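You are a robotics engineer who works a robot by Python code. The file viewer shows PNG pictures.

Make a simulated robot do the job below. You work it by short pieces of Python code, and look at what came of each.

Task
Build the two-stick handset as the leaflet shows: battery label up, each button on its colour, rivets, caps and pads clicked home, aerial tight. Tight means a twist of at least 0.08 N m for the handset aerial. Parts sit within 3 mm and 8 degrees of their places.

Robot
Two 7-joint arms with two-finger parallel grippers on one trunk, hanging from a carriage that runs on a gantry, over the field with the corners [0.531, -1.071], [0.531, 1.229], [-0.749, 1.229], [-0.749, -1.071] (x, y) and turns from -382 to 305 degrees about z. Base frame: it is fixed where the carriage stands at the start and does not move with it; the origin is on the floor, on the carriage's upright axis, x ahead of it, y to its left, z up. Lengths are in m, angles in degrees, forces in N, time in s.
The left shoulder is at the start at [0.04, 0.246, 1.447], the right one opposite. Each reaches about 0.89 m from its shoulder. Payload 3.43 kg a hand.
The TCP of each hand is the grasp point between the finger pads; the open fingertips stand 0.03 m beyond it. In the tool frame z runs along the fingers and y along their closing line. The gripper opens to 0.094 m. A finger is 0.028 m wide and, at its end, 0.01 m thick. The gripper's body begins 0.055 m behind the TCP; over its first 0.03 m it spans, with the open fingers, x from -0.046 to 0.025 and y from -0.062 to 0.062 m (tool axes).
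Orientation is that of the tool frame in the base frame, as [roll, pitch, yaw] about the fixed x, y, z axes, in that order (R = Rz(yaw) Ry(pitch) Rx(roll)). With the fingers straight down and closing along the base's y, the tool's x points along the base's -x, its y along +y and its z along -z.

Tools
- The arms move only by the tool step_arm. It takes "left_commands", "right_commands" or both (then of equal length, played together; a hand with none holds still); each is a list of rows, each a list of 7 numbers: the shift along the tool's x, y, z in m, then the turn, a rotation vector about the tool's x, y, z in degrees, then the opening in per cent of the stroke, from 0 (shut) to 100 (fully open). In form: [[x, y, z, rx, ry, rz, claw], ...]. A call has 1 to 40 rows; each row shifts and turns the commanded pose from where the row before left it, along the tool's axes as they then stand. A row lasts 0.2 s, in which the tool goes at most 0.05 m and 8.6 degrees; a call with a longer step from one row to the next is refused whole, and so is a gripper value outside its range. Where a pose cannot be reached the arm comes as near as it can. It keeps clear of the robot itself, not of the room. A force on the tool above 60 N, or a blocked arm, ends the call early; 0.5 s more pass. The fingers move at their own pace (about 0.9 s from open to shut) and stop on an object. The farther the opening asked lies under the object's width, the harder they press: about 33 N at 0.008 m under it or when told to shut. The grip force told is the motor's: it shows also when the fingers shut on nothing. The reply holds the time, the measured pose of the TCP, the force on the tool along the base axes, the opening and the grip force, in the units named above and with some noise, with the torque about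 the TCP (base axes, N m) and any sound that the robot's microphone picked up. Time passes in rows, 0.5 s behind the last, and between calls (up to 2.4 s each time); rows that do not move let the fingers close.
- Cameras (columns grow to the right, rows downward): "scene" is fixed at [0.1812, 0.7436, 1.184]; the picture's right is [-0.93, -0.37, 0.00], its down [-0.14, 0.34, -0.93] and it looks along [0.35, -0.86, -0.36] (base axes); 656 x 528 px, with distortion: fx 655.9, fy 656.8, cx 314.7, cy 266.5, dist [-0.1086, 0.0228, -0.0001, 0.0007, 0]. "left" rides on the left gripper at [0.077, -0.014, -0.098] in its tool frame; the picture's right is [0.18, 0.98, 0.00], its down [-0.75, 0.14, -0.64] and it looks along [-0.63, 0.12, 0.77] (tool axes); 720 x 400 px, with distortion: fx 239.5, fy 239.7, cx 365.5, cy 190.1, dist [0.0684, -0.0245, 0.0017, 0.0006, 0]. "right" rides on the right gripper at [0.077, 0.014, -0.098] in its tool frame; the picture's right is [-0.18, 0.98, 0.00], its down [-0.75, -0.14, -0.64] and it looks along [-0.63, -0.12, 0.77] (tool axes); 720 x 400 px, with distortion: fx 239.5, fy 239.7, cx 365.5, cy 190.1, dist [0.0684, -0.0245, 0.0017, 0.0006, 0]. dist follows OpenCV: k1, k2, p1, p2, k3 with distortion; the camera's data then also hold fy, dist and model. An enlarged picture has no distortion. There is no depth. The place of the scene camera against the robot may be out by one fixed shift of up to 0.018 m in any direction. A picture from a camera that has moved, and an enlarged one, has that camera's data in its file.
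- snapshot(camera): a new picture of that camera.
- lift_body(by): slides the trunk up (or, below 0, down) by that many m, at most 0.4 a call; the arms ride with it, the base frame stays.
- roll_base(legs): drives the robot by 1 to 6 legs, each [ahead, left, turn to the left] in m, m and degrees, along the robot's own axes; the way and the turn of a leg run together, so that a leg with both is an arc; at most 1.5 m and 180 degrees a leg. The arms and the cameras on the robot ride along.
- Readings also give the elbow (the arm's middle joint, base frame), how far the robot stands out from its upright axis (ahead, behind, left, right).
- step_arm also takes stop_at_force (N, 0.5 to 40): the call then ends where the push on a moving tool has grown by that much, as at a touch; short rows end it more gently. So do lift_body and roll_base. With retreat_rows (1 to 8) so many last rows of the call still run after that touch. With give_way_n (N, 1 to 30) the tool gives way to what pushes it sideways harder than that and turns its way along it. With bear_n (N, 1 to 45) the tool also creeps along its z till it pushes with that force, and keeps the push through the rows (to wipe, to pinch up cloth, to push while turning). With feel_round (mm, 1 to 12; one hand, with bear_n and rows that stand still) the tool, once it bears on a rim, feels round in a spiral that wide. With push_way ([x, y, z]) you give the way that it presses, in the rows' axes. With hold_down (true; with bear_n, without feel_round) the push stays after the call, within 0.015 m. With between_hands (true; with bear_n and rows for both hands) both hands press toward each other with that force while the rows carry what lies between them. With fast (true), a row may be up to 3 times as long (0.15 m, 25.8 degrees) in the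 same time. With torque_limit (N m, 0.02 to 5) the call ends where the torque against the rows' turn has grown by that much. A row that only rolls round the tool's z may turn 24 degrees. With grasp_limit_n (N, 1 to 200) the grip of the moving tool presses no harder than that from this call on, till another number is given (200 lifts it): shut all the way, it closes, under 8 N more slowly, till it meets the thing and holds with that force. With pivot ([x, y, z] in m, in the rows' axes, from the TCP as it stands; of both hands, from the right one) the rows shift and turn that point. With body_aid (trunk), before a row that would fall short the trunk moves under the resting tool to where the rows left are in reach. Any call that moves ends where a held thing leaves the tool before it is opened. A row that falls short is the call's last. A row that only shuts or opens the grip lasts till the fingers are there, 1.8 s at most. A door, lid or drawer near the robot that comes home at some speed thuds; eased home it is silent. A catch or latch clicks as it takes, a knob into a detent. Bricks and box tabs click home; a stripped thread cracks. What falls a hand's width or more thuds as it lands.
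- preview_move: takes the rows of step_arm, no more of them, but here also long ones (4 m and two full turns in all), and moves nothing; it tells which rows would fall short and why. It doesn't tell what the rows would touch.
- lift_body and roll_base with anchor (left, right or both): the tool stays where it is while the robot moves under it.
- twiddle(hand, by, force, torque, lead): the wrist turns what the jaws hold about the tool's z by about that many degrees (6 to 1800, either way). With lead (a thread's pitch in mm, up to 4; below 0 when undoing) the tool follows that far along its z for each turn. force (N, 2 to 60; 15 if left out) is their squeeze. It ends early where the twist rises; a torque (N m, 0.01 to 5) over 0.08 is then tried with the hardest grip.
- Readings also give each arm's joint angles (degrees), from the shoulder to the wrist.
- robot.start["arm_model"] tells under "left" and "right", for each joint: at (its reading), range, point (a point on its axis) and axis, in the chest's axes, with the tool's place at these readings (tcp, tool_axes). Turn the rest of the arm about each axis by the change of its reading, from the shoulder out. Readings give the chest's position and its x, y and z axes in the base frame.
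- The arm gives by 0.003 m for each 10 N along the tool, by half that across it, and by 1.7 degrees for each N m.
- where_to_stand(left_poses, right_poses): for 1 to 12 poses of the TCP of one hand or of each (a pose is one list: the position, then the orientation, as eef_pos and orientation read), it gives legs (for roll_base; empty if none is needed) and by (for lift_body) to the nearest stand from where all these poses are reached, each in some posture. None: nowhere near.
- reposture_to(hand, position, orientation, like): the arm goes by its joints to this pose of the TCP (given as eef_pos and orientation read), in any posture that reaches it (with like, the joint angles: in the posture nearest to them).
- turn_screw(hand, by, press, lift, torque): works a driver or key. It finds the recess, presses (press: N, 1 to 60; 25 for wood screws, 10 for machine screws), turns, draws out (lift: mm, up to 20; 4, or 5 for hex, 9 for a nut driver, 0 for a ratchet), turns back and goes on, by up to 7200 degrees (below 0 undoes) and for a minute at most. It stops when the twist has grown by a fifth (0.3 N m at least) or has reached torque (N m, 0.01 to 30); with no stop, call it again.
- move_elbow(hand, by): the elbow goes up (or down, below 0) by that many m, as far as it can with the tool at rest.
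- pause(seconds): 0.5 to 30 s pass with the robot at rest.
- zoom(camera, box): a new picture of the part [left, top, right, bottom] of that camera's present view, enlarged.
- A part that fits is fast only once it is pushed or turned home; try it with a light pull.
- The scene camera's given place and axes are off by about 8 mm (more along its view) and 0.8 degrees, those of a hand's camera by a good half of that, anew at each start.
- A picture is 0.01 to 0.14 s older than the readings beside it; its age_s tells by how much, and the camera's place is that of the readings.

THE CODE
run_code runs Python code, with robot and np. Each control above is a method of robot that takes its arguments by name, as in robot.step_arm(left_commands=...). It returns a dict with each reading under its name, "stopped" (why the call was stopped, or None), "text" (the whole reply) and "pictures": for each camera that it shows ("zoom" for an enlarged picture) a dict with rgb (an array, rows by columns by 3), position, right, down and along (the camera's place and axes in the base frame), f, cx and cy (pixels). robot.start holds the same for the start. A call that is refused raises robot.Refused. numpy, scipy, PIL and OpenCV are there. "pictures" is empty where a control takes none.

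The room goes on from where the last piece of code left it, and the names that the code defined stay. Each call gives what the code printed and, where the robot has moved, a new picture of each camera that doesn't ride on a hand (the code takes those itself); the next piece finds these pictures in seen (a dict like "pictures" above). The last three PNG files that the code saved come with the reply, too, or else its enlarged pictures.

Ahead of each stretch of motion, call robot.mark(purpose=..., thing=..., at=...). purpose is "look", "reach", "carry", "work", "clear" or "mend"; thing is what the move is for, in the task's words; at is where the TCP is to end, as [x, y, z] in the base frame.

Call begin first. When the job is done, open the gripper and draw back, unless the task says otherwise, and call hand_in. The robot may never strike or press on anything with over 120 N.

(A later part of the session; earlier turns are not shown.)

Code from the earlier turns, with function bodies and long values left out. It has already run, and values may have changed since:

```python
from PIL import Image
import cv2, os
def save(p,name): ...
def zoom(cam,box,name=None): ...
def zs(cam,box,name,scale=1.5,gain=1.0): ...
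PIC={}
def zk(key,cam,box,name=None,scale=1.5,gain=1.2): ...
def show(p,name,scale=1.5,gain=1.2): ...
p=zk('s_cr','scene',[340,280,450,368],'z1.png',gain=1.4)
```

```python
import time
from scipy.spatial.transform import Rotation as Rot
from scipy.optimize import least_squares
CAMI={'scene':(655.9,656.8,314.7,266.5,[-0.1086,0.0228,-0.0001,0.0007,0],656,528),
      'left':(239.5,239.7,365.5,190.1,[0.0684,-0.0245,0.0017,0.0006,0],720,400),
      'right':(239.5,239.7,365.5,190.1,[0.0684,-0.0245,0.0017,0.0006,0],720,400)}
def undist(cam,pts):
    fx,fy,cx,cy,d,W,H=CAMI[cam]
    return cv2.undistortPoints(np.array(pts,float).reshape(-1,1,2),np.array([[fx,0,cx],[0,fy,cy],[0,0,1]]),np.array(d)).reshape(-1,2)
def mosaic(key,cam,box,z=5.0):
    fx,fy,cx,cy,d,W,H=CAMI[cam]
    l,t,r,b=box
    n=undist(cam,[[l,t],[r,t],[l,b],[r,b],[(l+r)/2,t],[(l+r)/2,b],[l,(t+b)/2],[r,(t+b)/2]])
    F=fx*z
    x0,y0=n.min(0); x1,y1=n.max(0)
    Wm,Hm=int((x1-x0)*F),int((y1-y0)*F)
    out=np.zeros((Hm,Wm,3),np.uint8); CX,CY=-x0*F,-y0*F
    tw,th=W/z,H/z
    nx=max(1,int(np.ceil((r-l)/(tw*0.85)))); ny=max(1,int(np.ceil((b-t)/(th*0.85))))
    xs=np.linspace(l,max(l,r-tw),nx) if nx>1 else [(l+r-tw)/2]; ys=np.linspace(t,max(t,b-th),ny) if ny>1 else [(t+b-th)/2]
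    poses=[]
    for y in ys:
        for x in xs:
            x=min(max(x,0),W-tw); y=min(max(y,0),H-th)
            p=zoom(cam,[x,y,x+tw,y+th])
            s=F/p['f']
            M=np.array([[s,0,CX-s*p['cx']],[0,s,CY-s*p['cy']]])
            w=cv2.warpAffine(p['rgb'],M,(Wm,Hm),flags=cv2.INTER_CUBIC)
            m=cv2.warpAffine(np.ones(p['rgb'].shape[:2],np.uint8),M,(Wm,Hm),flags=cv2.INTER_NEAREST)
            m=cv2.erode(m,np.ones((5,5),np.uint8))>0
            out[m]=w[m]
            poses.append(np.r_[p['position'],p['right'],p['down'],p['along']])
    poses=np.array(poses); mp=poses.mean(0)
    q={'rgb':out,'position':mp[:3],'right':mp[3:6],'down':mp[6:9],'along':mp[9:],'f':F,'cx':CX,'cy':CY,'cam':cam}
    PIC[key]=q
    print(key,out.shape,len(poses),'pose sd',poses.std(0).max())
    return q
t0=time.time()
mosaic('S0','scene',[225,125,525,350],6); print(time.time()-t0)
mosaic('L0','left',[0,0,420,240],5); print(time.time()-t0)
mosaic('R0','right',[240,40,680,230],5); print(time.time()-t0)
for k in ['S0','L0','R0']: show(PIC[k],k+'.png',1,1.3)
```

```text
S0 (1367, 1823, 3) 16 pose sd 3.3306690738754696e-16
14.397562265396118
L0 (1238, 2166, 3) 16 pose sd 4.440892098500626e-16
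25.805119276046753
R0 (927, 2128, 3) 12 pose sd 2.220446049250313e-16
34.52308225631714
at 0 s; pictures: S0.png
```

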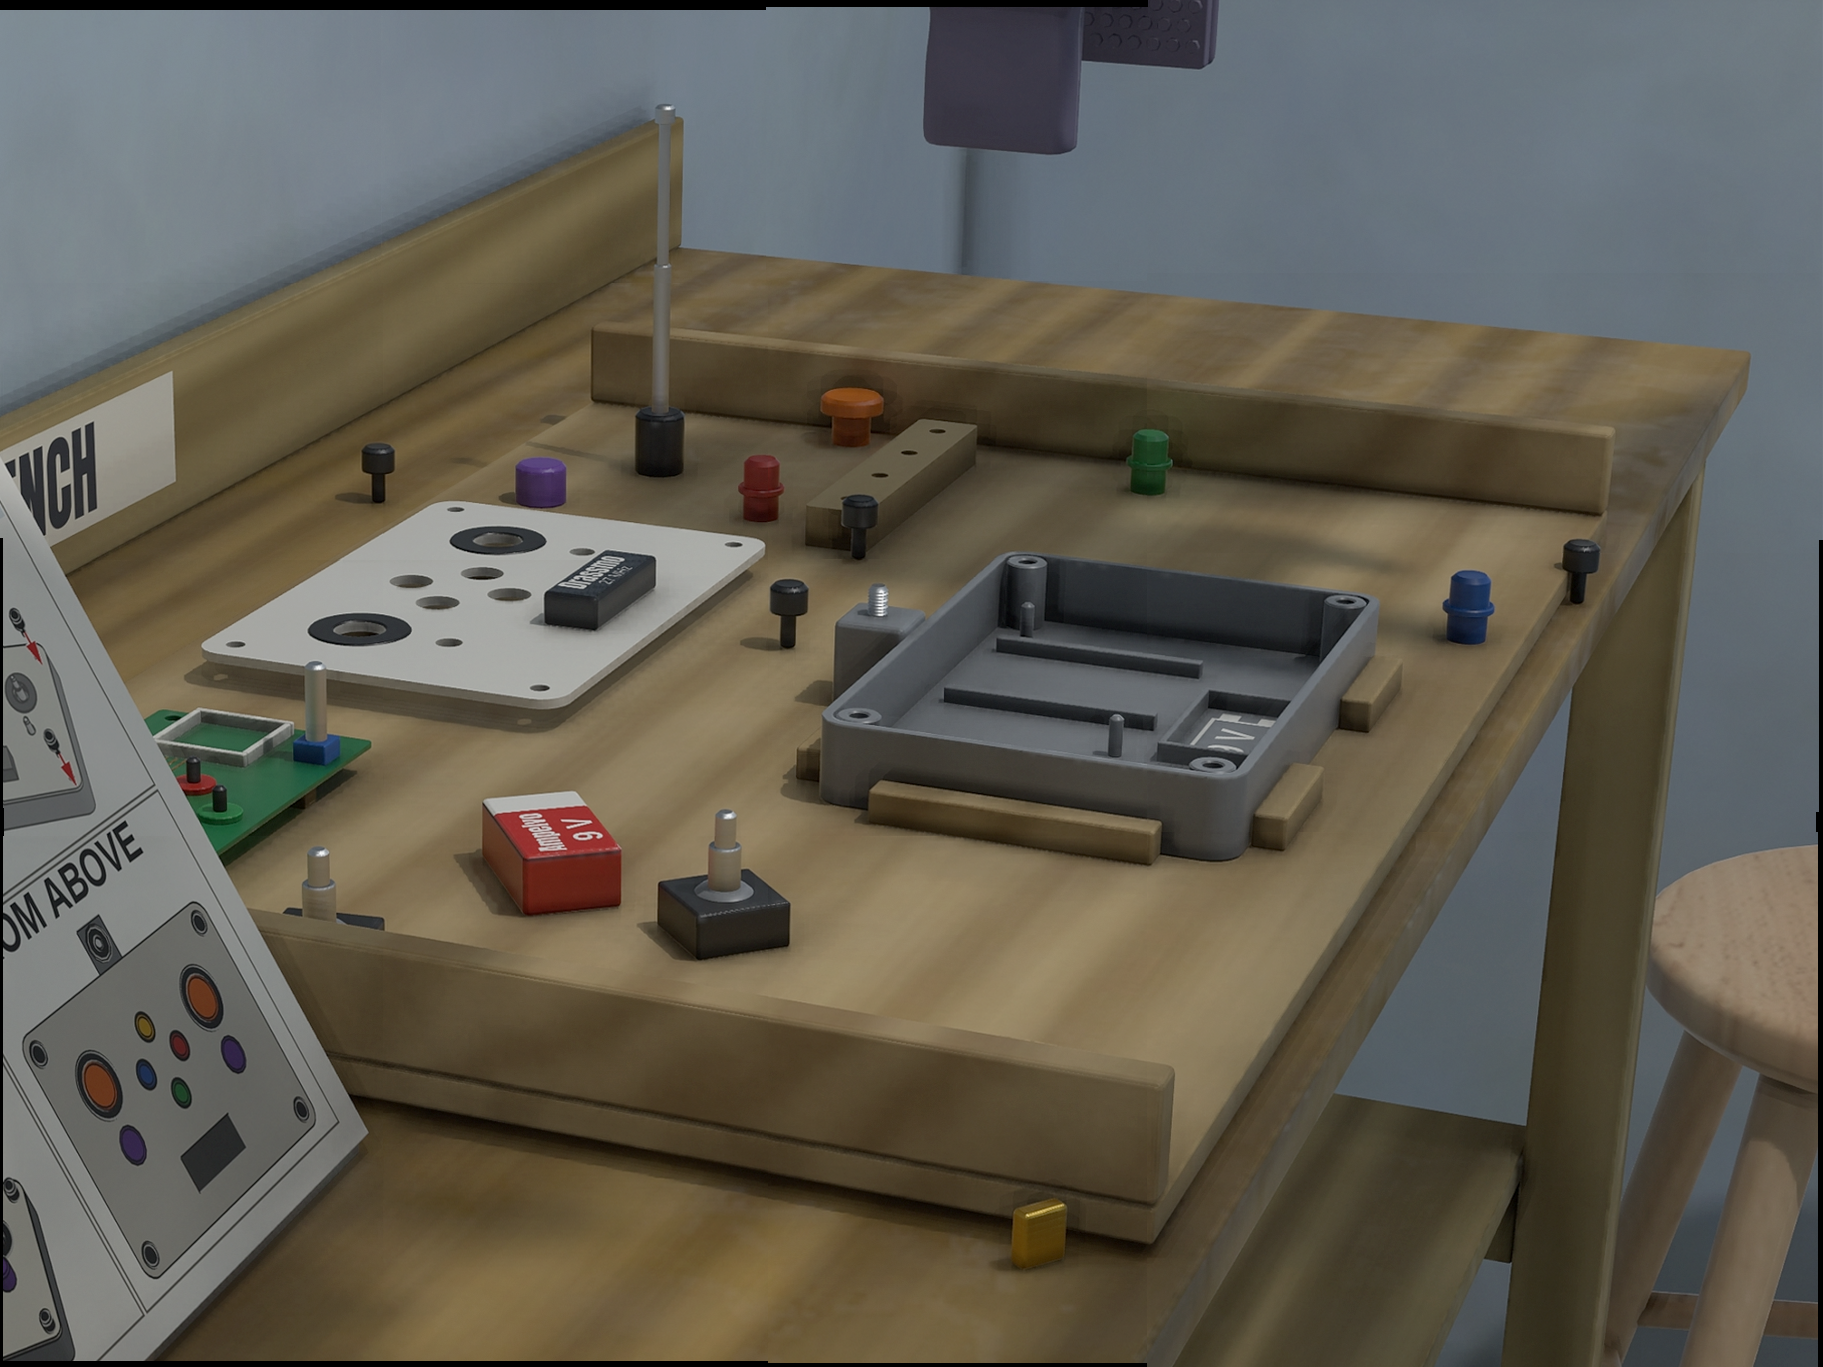

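View /workdir/runs/start0/L0.png

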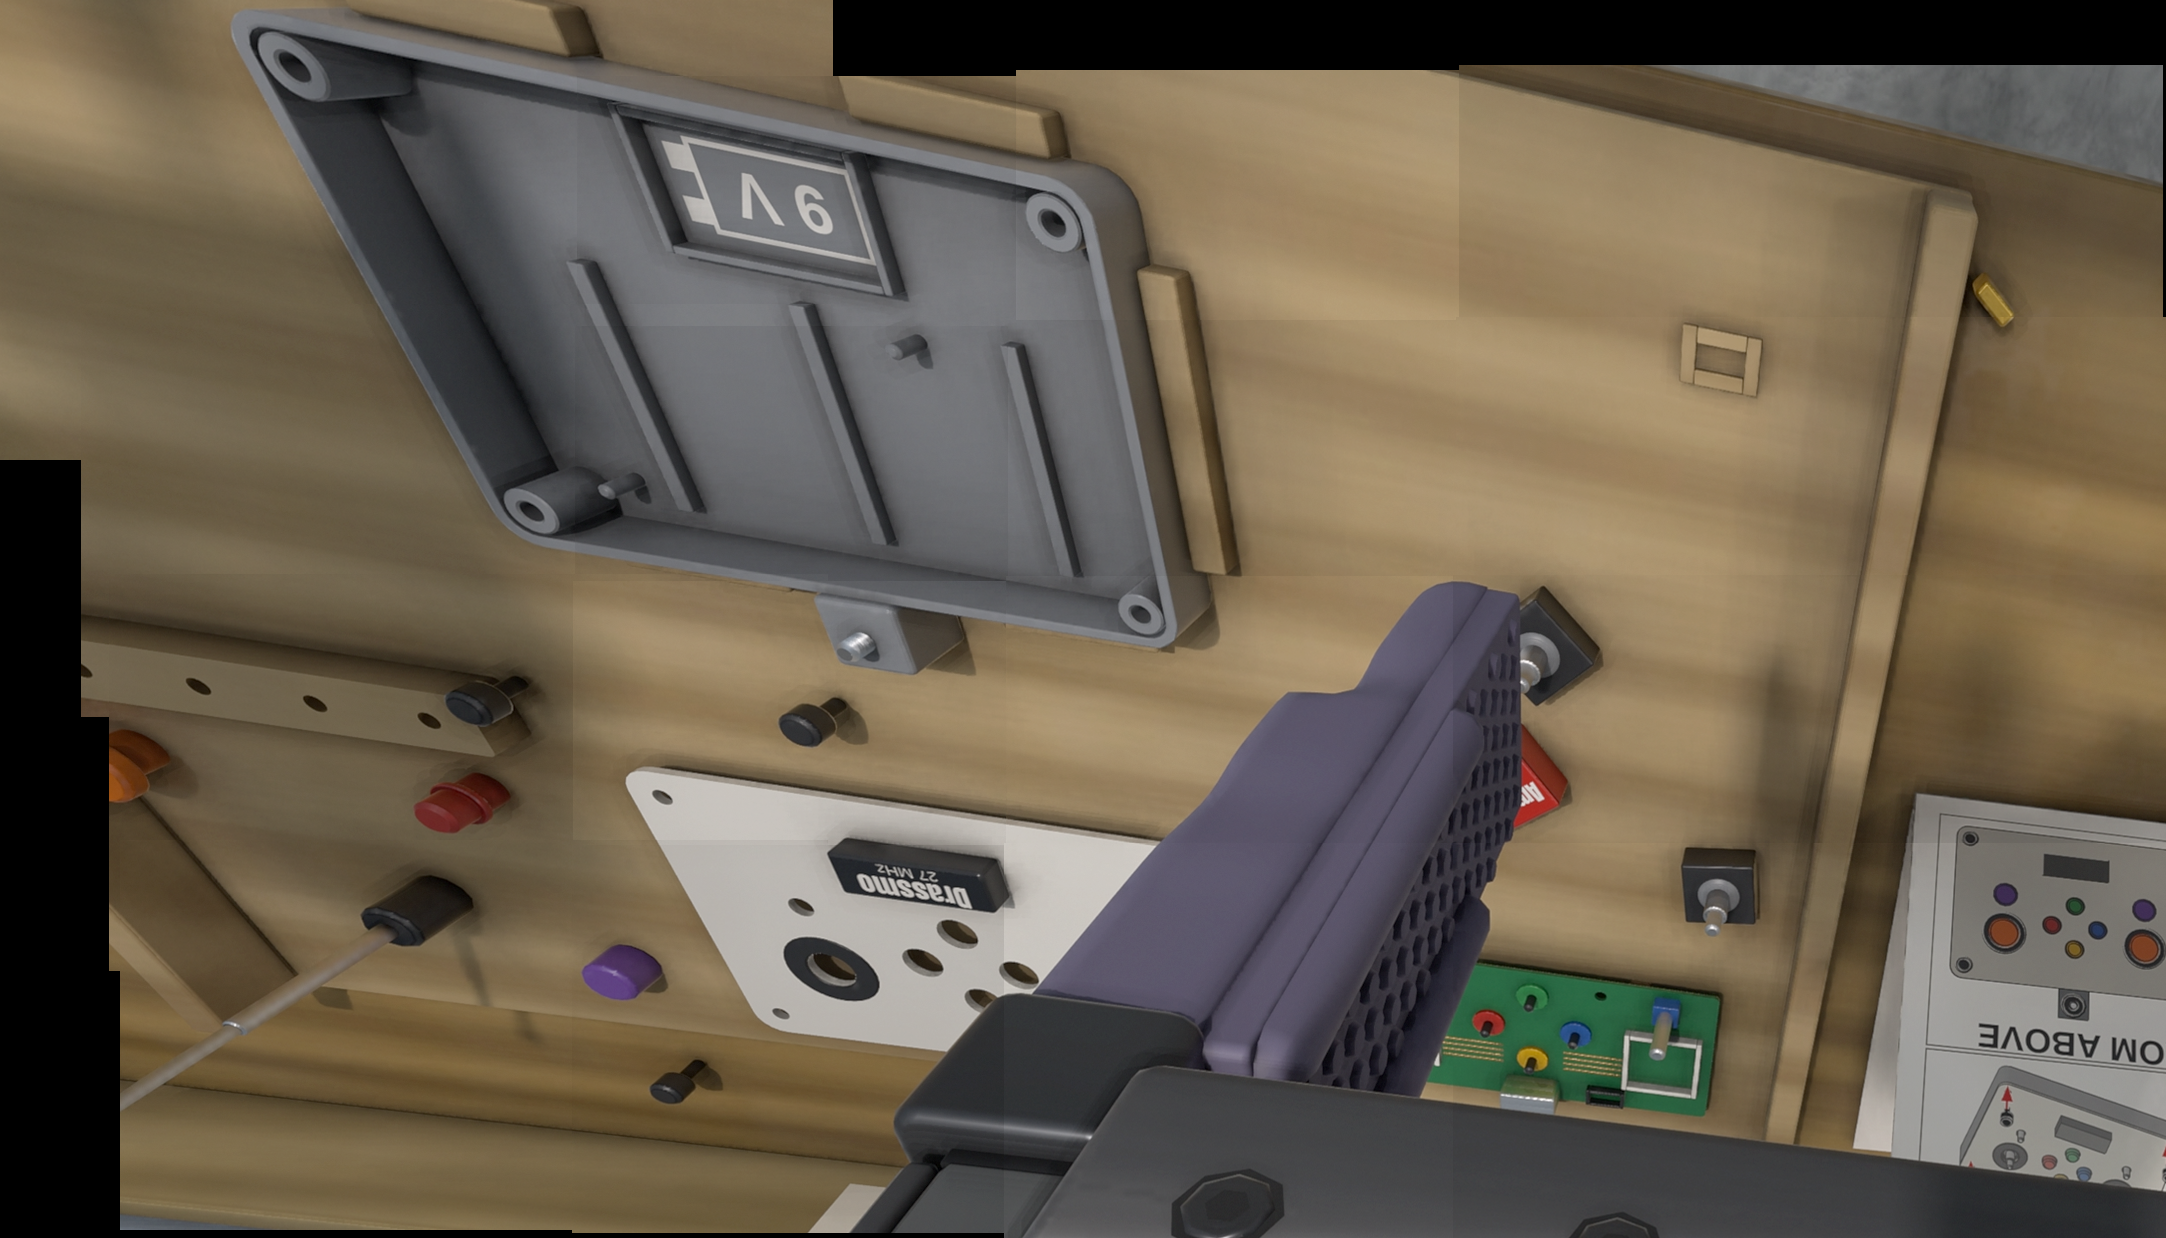

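View /workdir/runs/start0/R0.png

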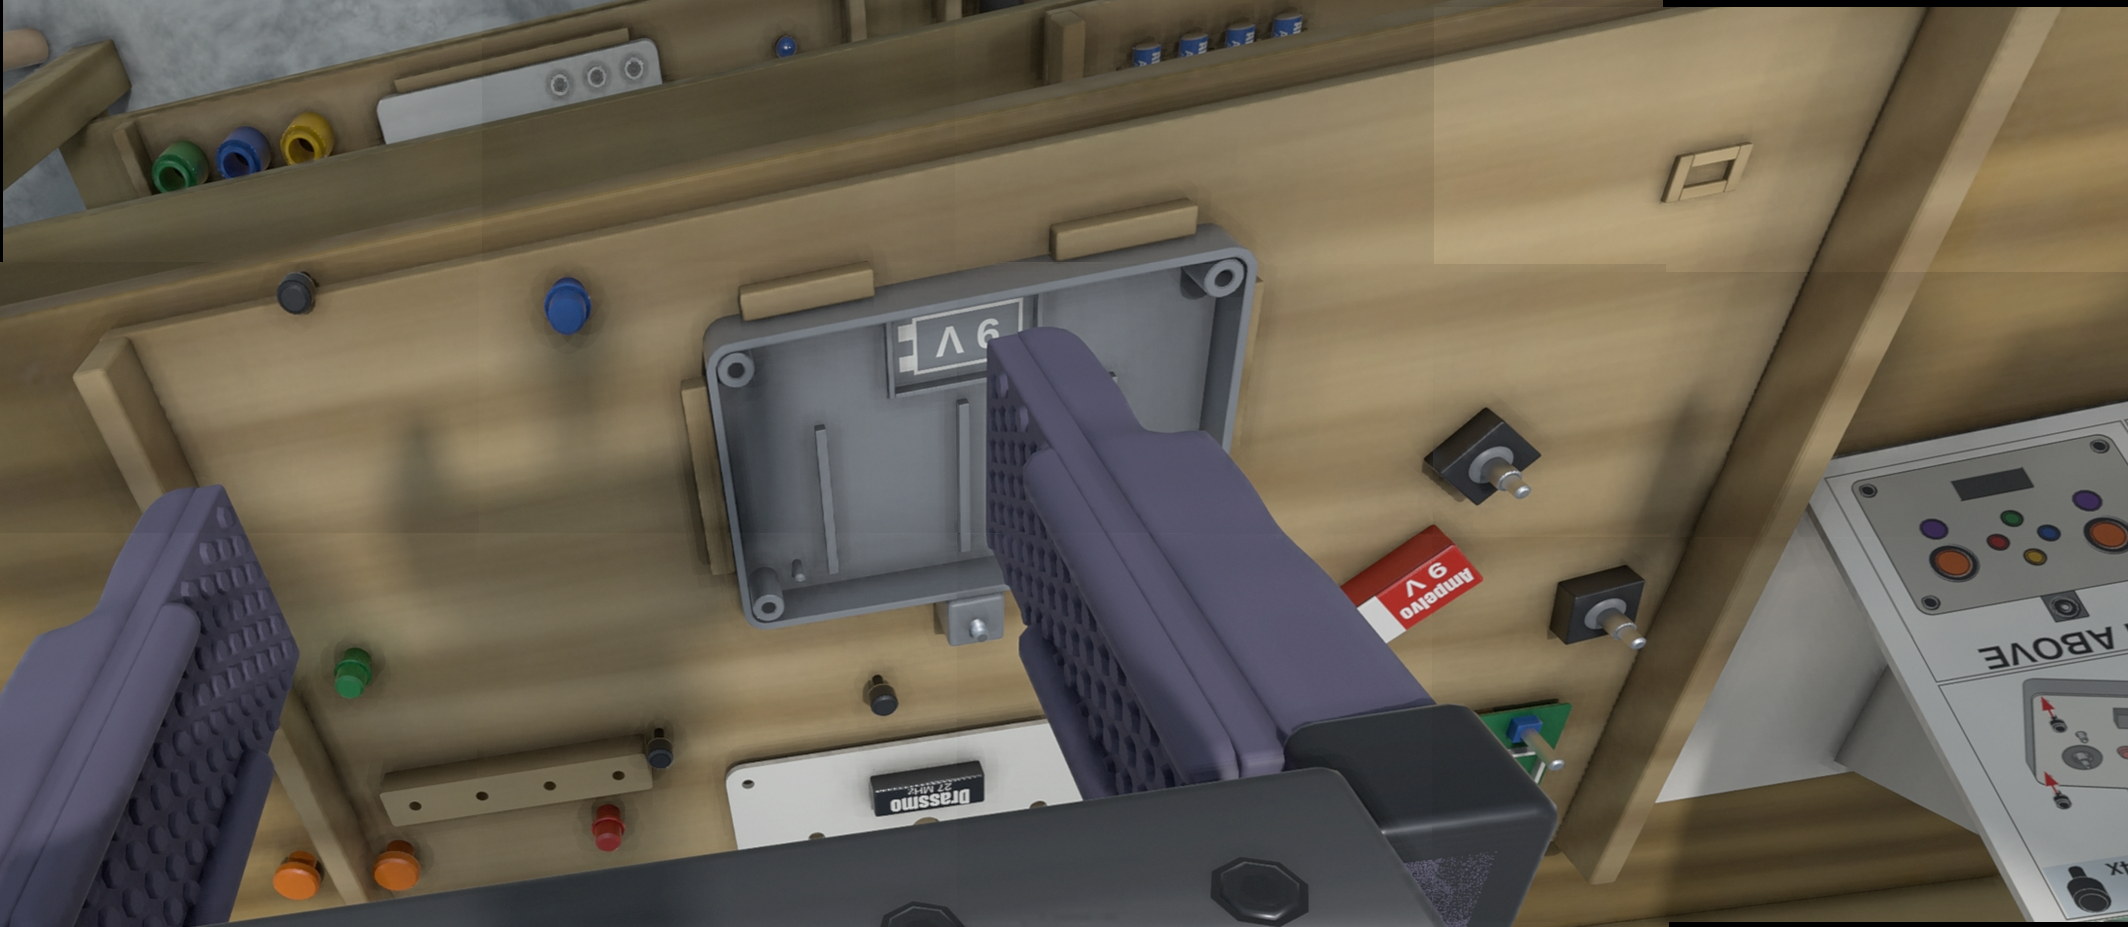

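```python
np.set_printoptions(precision=4,suppress=True,linewidth=160)
def camR(p): return np.array([p['right'],p['down'],p['along']]).T
def orth(M):
    U,_,Vt=np.linalg.svd(M); return U@Vt
OBS={}
def ob(name,**kw):
    OBS.setdefault(name,{}).update({k:tuple(v) for k,v in kw.items()})
ob('B1',S0=(1027,562),L0=(531,510),R0=(768,607))
ob('B2',S0=(1346,602),L0=(292,67),R0=(736,370))
ob('B3',S0=(1212,765),L0=(1053,222),R0=(1222,277))
ob('B4',S0=(858,716),L0=(1141,613))
ob('stud',S0=(878,586),L0=(845,652),R0=(980,633))
ob('F2',S0=(733,544),L0=(662,797),R0=(748,784))
ob('F1',S0=(455,509),L0=(781,1014))
ob('h1',S0=(937,431),R0=(415,806))
ob('h2',S0=(909,453),L0=(198,686),R0=(482,796))
ob('h3',S0=(879,475),L0=(315,703),R0=(550,786))
ob('h4',L0=(429,720),R0=(618,775))
ob('stA',S0=(726,813),R0=(1523,491))
ob('stB',S0=(318,851),L0=(1712,930),R0=(1638,642))
ob('rvA',S0=(789,584),L0=(799,728),R0=(884,703))
ob('rvB',S0=(860,500),L0=(466,707),R0=(660,756))
ob('rvC',S0=(1582,544),R0=(294,295))
ob('rvD',S0=(378,448),L0=(666,1090))
ob('red',S0=(762,459),L0=(434,815),R0=(608,840))
ob('green',S0=(1151,434),R0=(349,685))
ob('blue',S0=(1470,576),R0=(568,316))
ob('padA',S0=(852,395),R0=(396,872))
ob('capA',S0=(541,465),L0=(609,976))
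ob('xtal',S0=(1041,1205),L0=(1996,303))
ob('tgL',L0=(1657,1052),R0=(1556,764))
ob('pegA',S0=(1028,604),L0=(605,492),R0=(799,577))
ob('pegB',S0=(1117,717),L0=(894,353))
ob('fTR',S0=(582,551),L0=(801,906),R0=(817,836))
def sheet(items,name='sheet.png',w=40,z=4,cols=6,gain=1.4):
    tiles=[]
    for it in items:
        lab,key,(u,v)=it
        im=PIC[key]['rgb']
        M=np.array([[z,0,w*z-z*u],[0,z,w*z-z*v]],float)
        t=cv2.warpAffine(im,M,(2*w*z,2*w*z),flags=cv2.INTER_CUBIC)
        t=np.clip(255*(t/255.)**(1/gain),0,255).astype(np.uint8).copy()
        c=w*z
        for a,b in [((c-12,c),(c-4,c)),((c+4,c),(c+12,c)),((c,c-12),(c,c-4)),((c,c+4),(c,c+12))]: cv2.line(t,a,b,(0,255,255),1)
        t[c,c]=(255,0,255)
        cv2.putText(t,f'{lab} {key} {u:.0f},{v:.0f}',(2,12),cv2.FONT_HERSHEY_SIMPLEX,0.42,(255,255,0),1)
        t[-1]=255;t[:,-1]=255
        tiles.append(t)
    while len(tiles)%cols: tiles.append(np.zeros_like(tiles[0]))
    Image.fromarray(np.vstack([np.hstack(tiles[i:i+cols]) for i in range(0,len(tiles),cols)])).save(name)
def tri_raw(obs):
    A=np.zeros((3,3));b=np.zeros(3)
    for k,(u,v) in obs.items():
        p=PIC[k]; d=orth(camR(p))@np.array([(u-p['cx'])/p['f'],(v-p['cy'])/p['f'],1]); d/=np.linalg.norm(d)
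        P=np.eye(3)-np.outer(d,d); A+=P; b+=P@p['position']
    return np.linalg.solve(A,b)
for n,o in OBS.items(): print(n,tri_raw(o))
items=[(n,k,uv) for n,o in OBS.items() for k,uv in o.items()]
sheet(items[:35],'sh1.png',w=28,z=3,cols=7); sheet(items[35:],'sh2.png',w=28,z=3,cols=7)
```

```text
B1 [ 0.4844 -0.4015  0.822 ]
B2 [ 0.3872 -0.403   0.8208]
B3 [ 0.3893 -0.2468  0.8179]
B4 [ 0.4823 -0.233   0.8294]
stud [ 0.5069 -0.324   0.8322]
F2 [ 0.5857 -0.4192  0.8111]
F1 [ 0.6716 -0.3989  0.823 ]
h1 [ 0.5577 -0.5656  0.8196]
h2 [ 0.5636 -0.5345  0.8164]
h3 [ 0.5644 -0.5042  0.8157]
h4 [ 0.5761 -0.4789  0.8043]
stA [ 0.4832 -0.1424  0.8289]
stB [ 0.5662 -0.0713  0.8279]
rvA [ 0.5457 -0.359   0.8182]
rvB [ 0.5542 -0.4539  0.8202]
rvC [ 0.3346 -0.5418  0.8104]
rvD [ 0.7263 -0.4614  0.8213]
red [ 0.5983 -0.4844  0.8215]
green [ 0.483  -0.5694  0.8257]
blue [ 0.3557 -0.4551  0.8214]
padA [ 0.5943 -0.5847  0.8235]
capA [ 0.6613 -0.4495  0.8254]
xtal [ 0.369  -0.012   0.8022]
tgL [ 0.6349 -0.0813  0.8167]
pegA [ 0.4798 -0.3882  0.8125]
pegB [ 0.4249 -0.2856  0.8197]
fTR [ 0.6262 -0.3916  0.8108]
at 0 s; pictures: sh1.png, sh2.png
```

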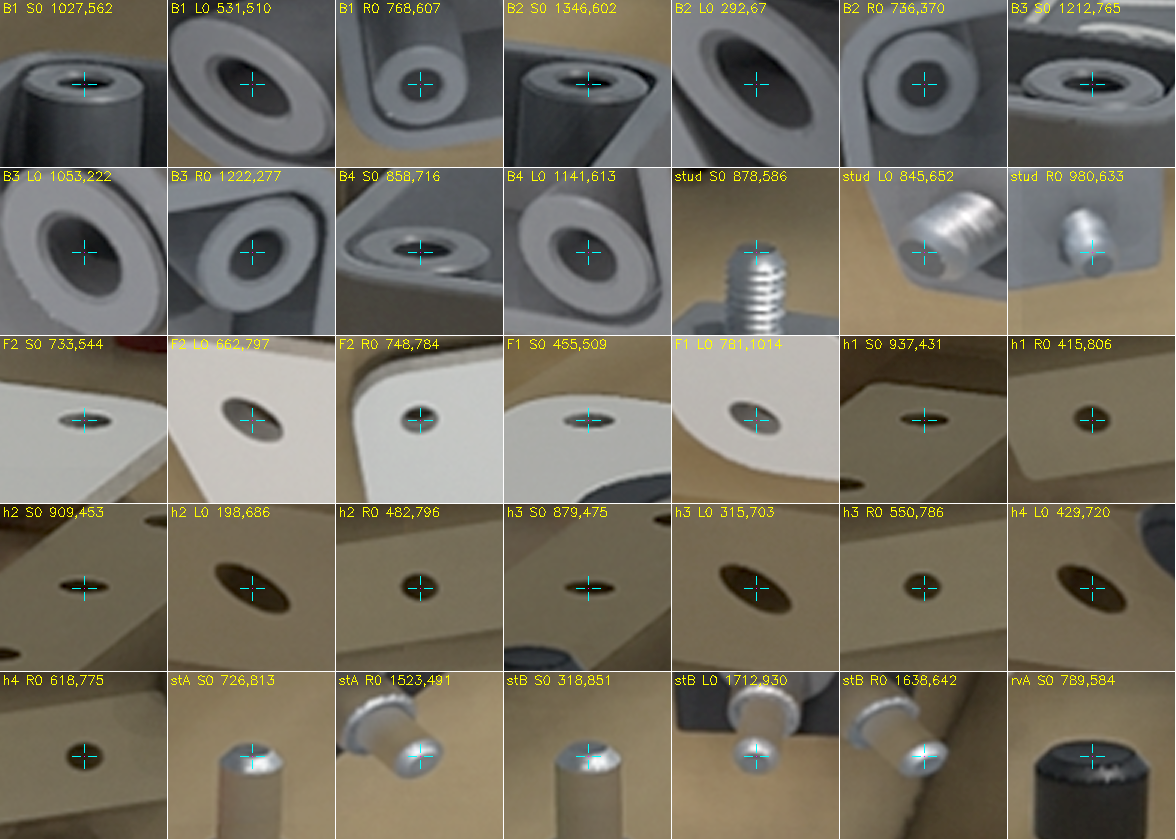

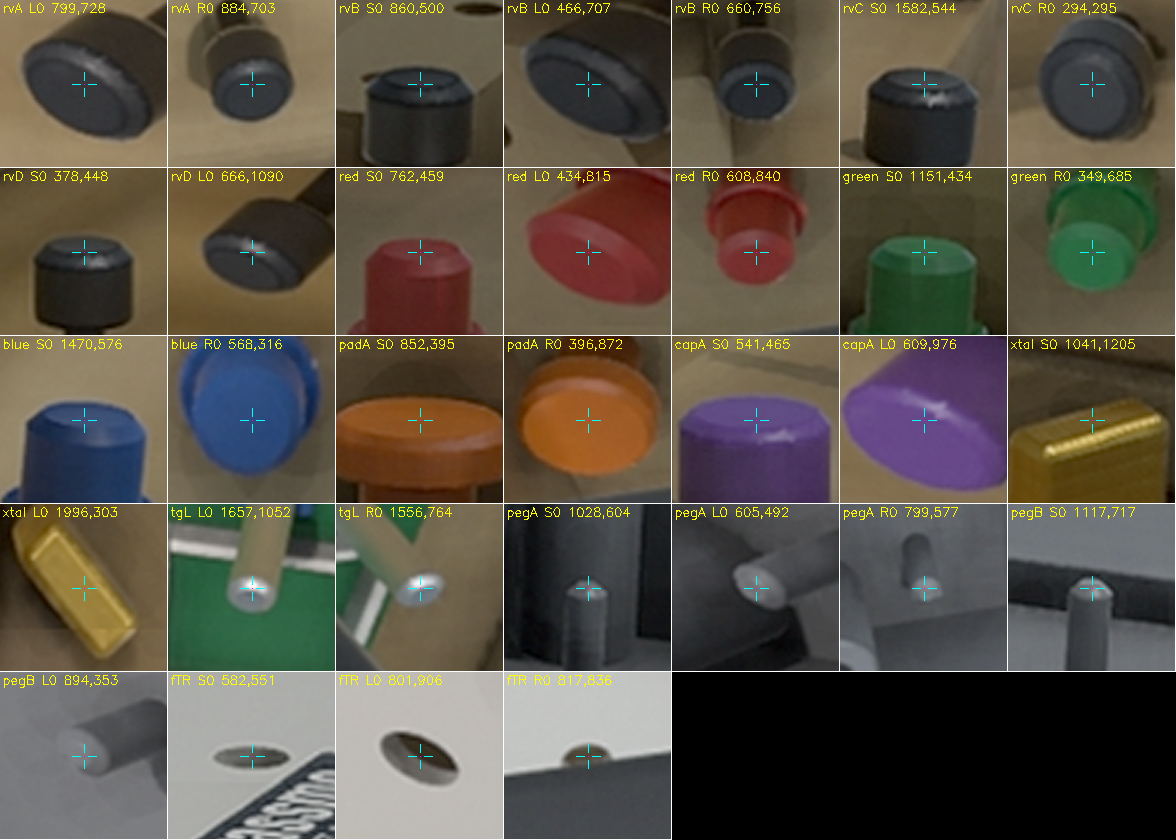

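```python
def draw(key,name,polys=(),pts=(),box=None,scale=1.0,gain=1.3,grid=0):
    im=PIC[key]['rgb']
    if box is None: box=[0,0,im.shape[1],im.shape[0]]
    l,t,r,b=box
    M=np.array([[scale,0,-l*scale],[0,scale,-t*scale]],float)
    o=cv2.warpAffine(im,M,(int((r-l)*scale),int((b-t)*scale)),flags=cv2.INTER_CUBIC if scale>=1 else cv2.INTER_AREA)
    o=np.clip(255*(o/255.)**(1/gain),0,255).astype(np.uint8).copy()
    cols=[(0,255,255),(255,0,255),(255,255,0),(0,255,0),(255,128,0)]
    for i,pl in enumerate(polys):
        c=cols[0]
        if isinstance(pl,tuple): pl,ci=pl; c=cols[ci]
        q=((np.array(pl)-[l,t])*scale*16).astype(np.int32)
        cv2.polylines(o,[q],False,c,1,cv2.LINE_AA,4)
    for uv in pts:
        u,v=(np.array(uv)-[l,t])*scale
        cv2.drawMarker(o,(int(round(u)),int(round(v))),(255,0,255),cv2.MARKER_CROSS,9,1)
    if grid:
        for x in range(int(np.ceil(l/grid))*grid,int(r),grid):
            X=int(round((x-l)*scale)); cv2.line(o,(X,0),(X,8),(255,255,0),1); cv2.putText(o,str(x),(X+2,20),cv2.FONT_HERSHEY_SIMPLEX,0.4,(255,255,0),1)
        for y in range(int(np.ceil(t/grid))*grid,int(b),grid):
            Y=int(round((y-t)*scale)); cv2.line(o,(0,Y),(8,Y),(255,255,0),1); cv2.putText(o,str(y),(10,Y+4),cv2.FONT_HERSHEY_SIMPLEX,0.4,(255,255,0),1)
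    if name: Image.fromarray(o).save(name)
    return o
mosaic('Lf','left',[215,90,520,240],4)
mosaic('Rf','right',[220,90,520,240],4)
def poseT(pos,rpy):
    T=np.eye(4); T[:3,:3]=Rot.from_euler('xyz',rpy,degrees=True).as_matrix(); T[:3,3]=pos; return T
st=robot.start
for h,k in [('left','Lf'),('right','Rf')]:
    T=poseT(st[h+'_eef_pos'],st[h+'_orientation']); p=PIC[k]
    print(h,T[:3,:3].T@(p['position']-T[:3,3]),'\n',T[:3,:3].T@camR(p))
print(robot.snapshot(camera='left').keys())
def proj_raw(key,P):
    p=PIC[key]; q=(np.atleast_2d(P)-p['position'])@orth(camR(p)); return q[:,:2]/q[:,2:]*p['f']+[p['cx'],p['cy']]
for h,k in [('left','Lf'),('right','Rf')]:
    T=poseT(st[h+'_eef_pos'],st[h+'_orientation'])
    polys=[]
    for s in (-1,1):
        P=np.array([[0.014,s*0.047,-0.04],[0.014,s*0.047,0.03],[-0.014,s*0.047,0.03],[-0.014,s*0.047,-0.04]])
        polys.append(proj_raw(k,P@T[:3,:3].T+T[:3,3]))
    draw(k,k+'.png',polys,gain=1.6)
```

```text
Lf (595, 1192, 3) 4 pose sd 0.0
Rf (595, 1173, 3) 4 pose sd 0.0
left [ 0.0779 -0.0153 -0.0991] 
 [[ 0.1836 -0.7549 -0.6296]
 [ 0.983   0.1417  0.1168]
 [ 0.0011 -0.6403  0.7681]]
right [ 0.0783  0.0138 -0.0997] 
 [[-0.184  -0.7535 -0.6311]
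 [ 0.9829 -0.1395 -0.12  ]
 [ 0.0025 -0.6424  0.7664]]
dict_keys(['stopped', 'text', 'taken', 'pictures'])
at 0 s; pictures: Lf.png, Rf.png
```

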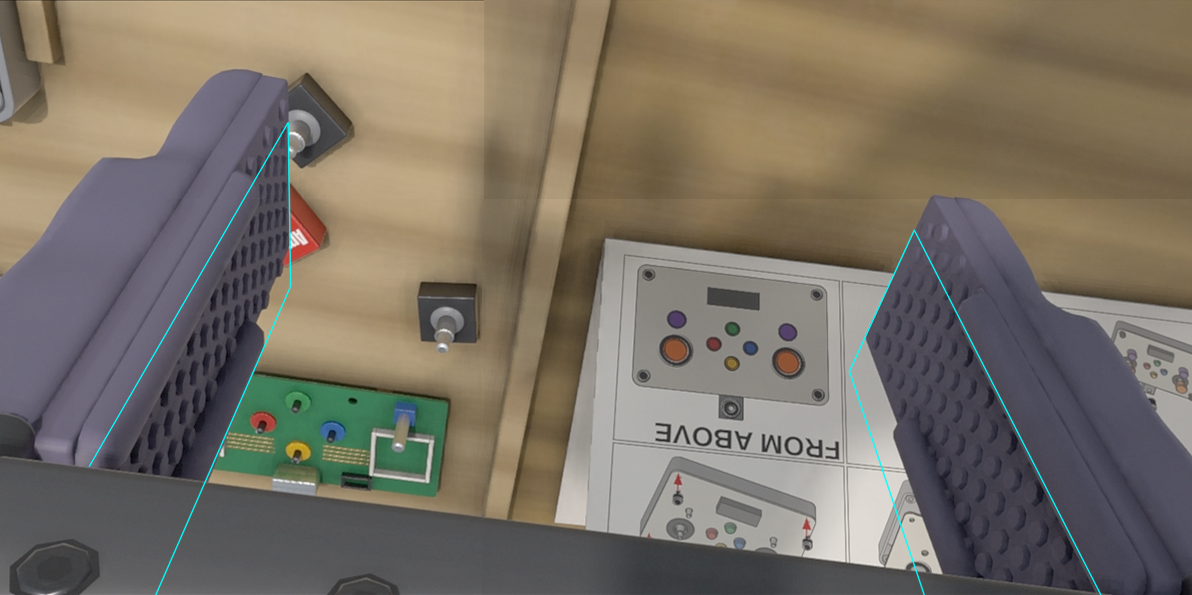

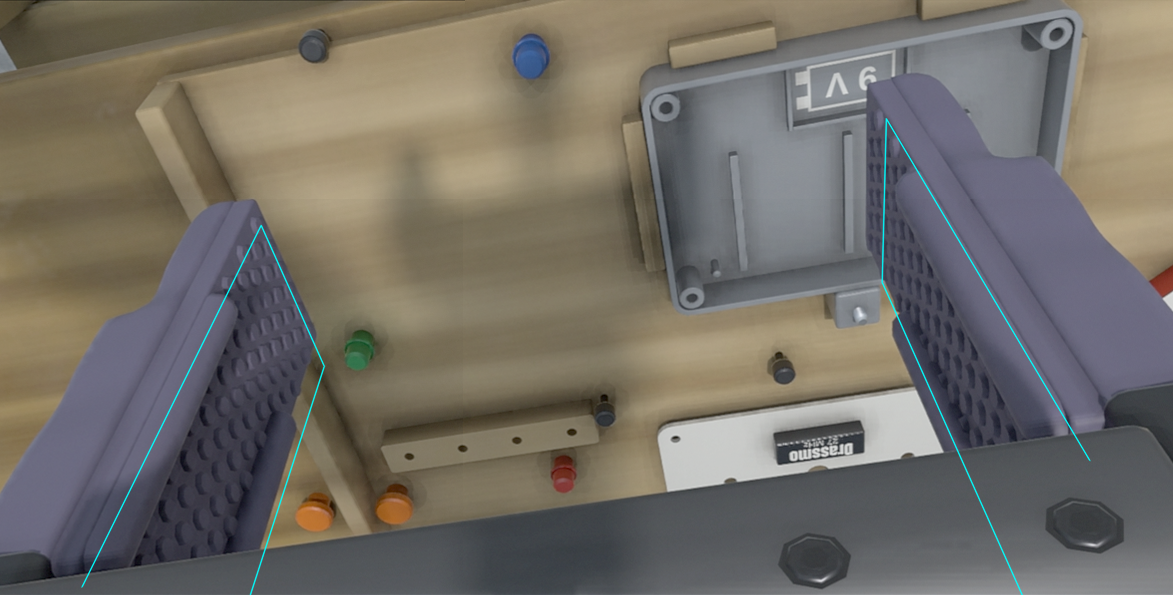

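```python
mosaic('Lf1','left',[240,100,310,215],6); mosaic('Lf2','left',[425,130,520,240],6)
mosaic('Rf1','right',[235,135,310,235],6); mosaic('Rf2','right',[430,100,500,205],6)
def nomMount(h):
    s=-1 if h=='left' else 1
    # nominal: from the start readings
    T=poseT(st[h+'_eef_pos'],st[h+'_orientation']); p=PIC['Lf' if h=='left' else 'Rf']
    M=np.eye(4); M[:3,:3]=T[:3,:3].T@orth(camR(p)); M[:3,3]=[0.077,s*0.014,-0.098]; return M
MN={h:nomMount(h) for h in ['left','right']}
def dT(x):
    T=np.eye(4); T[:3,:3]=Rot.from_rotvec(x[3:6]).as_matrix(); T[:3,3]=x[:3]; return T
def mountT(h,x):
    M=MN[h].copy(); M[:3,3]+=x[:3]; M[:3,:3]=Rot.from_rotvec(x[3:6]).as_matrix()@M[:3,:3]; return M
def projC(p,Tc,P):
    q=(np.atleast_2d(P)-Tc[:3,3])@Tc[:3,:3]; return q[:,:2]/q[:,2:]*p['f']+[p['cx'],p['cy']]
def rect_finger(key,M,y,res=0.0001):
    xs=np.arange(-0.022,0.026,res); zs=np.arange(0.042,-0.025,-res)
    X,Z=np.meshgrid(xs,zs); P=np.c_[X.ravel(),np.full(X.size,y),Z.ravel()]
    uv=projC(PIC[key],M,P).astype(np.float32).reshape(*X.shape,2)
    o=cv2.remap(PIC[key]['rgb'],uv[...,0],uv[...,1],cv2.INTER_CUBIC)
    return np.clip(255*(o/140.)**(1/1.2),0,255).astype(np.uint8)
o=np.hstack([rect_finger('Lf1',MN['left'],-0.047),rect_finger('Lf2',MN['left'],0.047),rect_finger('Rf1',MN['right'],-0.047),rect_finger('Rf2',MN['right'],0.047)])
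Image.fromarray(o).save('rf.png'); print(o.shape)
```

```text
Lf1 (683, 411, 3) 3 pose sd 0.0
Lf2 (654, 550, 3) 2 pose sd 0.0
Rf1 (595, 439, 3) 2 pose sd 0.0
Rf2 (622, 409, 3) 2 pose sd 0.0
(670, 1920, 3)
at 0 s; pictures: rf.png
```

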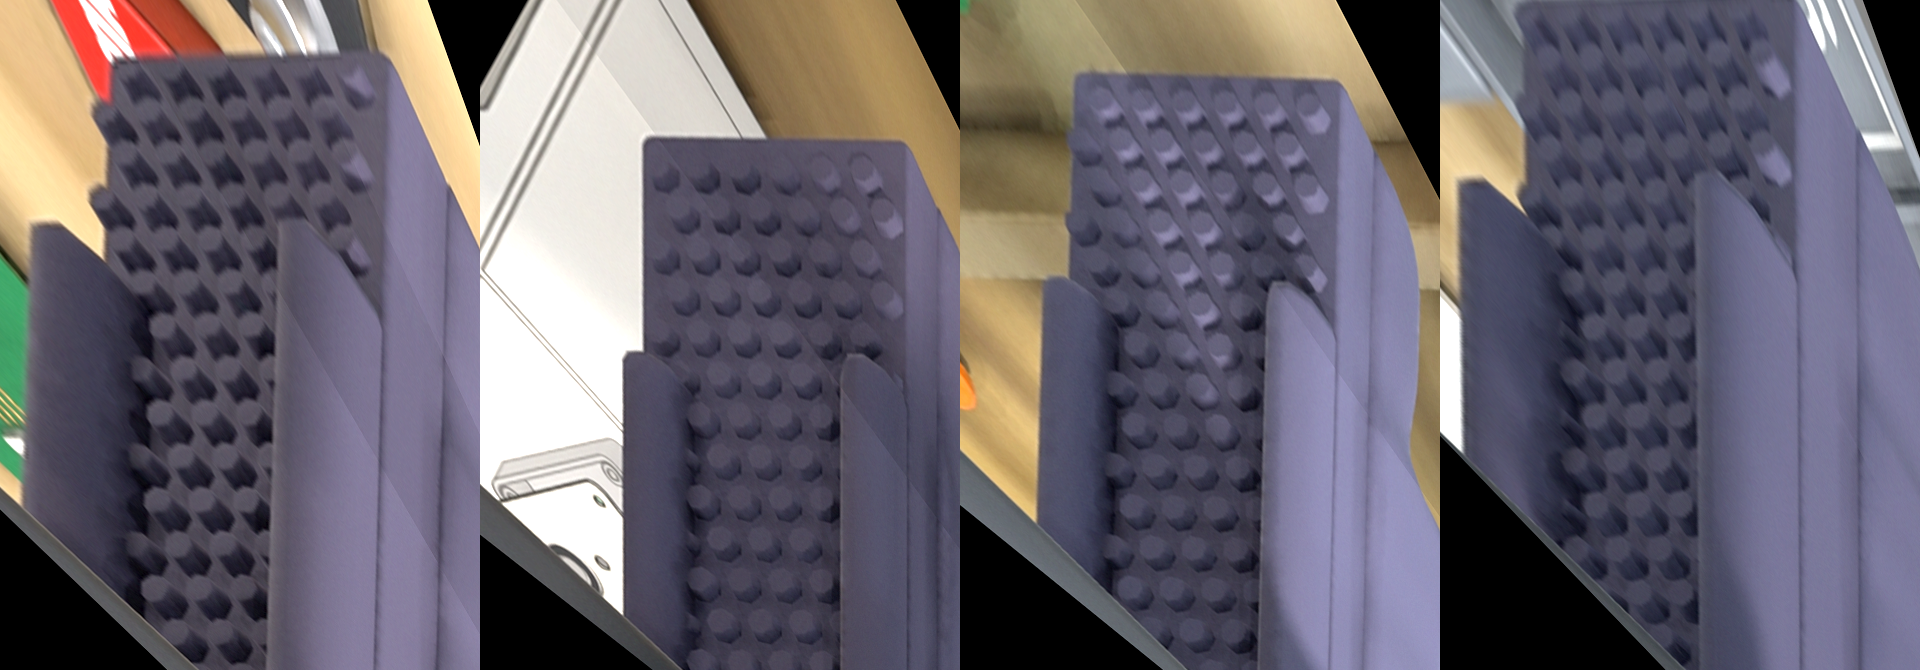

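```python
FE=[] # hand,key,side,kind,uv
def addfe(h,key,s,off,kind,pts):
    for (a,b) in pts:
        P=np.array([-0.022+(a-off)*1e-4,s*0.047,0.042-b*1e-4])
        FE.append((h,key,s,kind,projC(PIC[key],MN[h],P)[0]))
addfe('left','Lf1',-1,0,'tip',[(118,58),(380,52)]);addfe('left','Lf1',-1,0,'near',[(390,80),(384,320),(378,650)]);addfe('left','Lf1',-1,0,'far',[(111,75),(104,250)])
addfe('left','Lf2',1,480,'tip',[(650,137),(900,141)]);addfe('left','Lf2',1,480,'near',[(907,160),(906,370),(906,650)]);addfe('left','Lf2',1,480,'far',[(643,150),(643,345)])
addfe('right','Rf1',-1,960,'tip',[(1082,73),(1335,80)]);addfe('right','Rf1',-1,960,'near',[(1341,100),(1337,330),(1333,650)]);addfe('right','Rf1',-1,960,'far',[(1074,85),(1070,270)])
addfe('right','Rf2',1,1440,'tip',[(1528,1),(1790,-2)]);addfe('right','Rf2',1,1440,'near',[(1794,20),(1796,270),(1800,650)]);addfe('right','Rf2',1,1440,'far',[(1521,20),(1526,180)])
def fing_res(Ms,y0,w,zt):
    r=[]
    for h,key,s,kind,uv in FE:
        p=PIC[key]; M=Ms[h]; d=M[:3,:3]@np.array([(uv[0]-p['cx'])/p['f'],(uv[1]-p['cy'])/p['f'],1])
        yy=s*(p.get('opening',0.094)/2+y0)
        P=M[:3,3]+d*(yy-M[1,3])/d[1]
        r.append({'tip':P[2]-zt,'near':P[0]-w/2,'far':P[0]+w/2}[kind])
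    return np.array(r)
def f(x):
    Ms={'left':mountT('left',x[:6]),'right':mountT('right',x[6:12])}
    pr=np.array([.004]*3+[.008]*3)
    return np.r_[fing_res(Ms,x[12],0.028+x[13],0.03)/0.0003,x[:6]/pr,x[6:12]/pr,x[12]/0.002,x[13]/0.001]
s=least_squares(f,np.zeros(14)); x=s.x
print(x[:3],np.degrees(x[3:6]),'\n',x[6:9],np.degrees(x[9:12]),x[12:],'\n',s.fun)
print(np.sqrt(np.diag(np.linalg.inv(s.jac.T@s.jac))))
```

```text
[-0.0054 -0.0026 -0.0001] [-0.3556 -0.3533 -0.2612] 
 [-0.0012  0.0004 -0.0065] [-0.4835 -0.3771  0.4138] [-0.0001 -0.0011] 
 [-0.4516  0.4263  0.4723 -0.0719 -0.0998  0.3536 -0.5887  0.0331 -0.0061  0.1365 -0.1711 -0.128   0.1715  0.0269  0.1471 -0.3448  0.0164 -0.1468  0.1504
 -0.0886 -0.2473  0.6841 -0.3647 -0.1135 -0.2301 -0.0926 -0.0116  0.7861 -1.3509 -0.6403 -0.0227 -0.7758 -0.7708 -0.5698 -0.2987  0.1121 -1.6243 -1.0547
 -0.8227  0.9028 -0.036  -1.1335]
[0.0012 0.0005 0.002  0.0021 0.0041 0.0022 0.0013 0.0004 0.0021 0.0019 0.0038 0.0021 0.0007 0.0004]
at 0 s; pictures: none, as the robot has not moved
```

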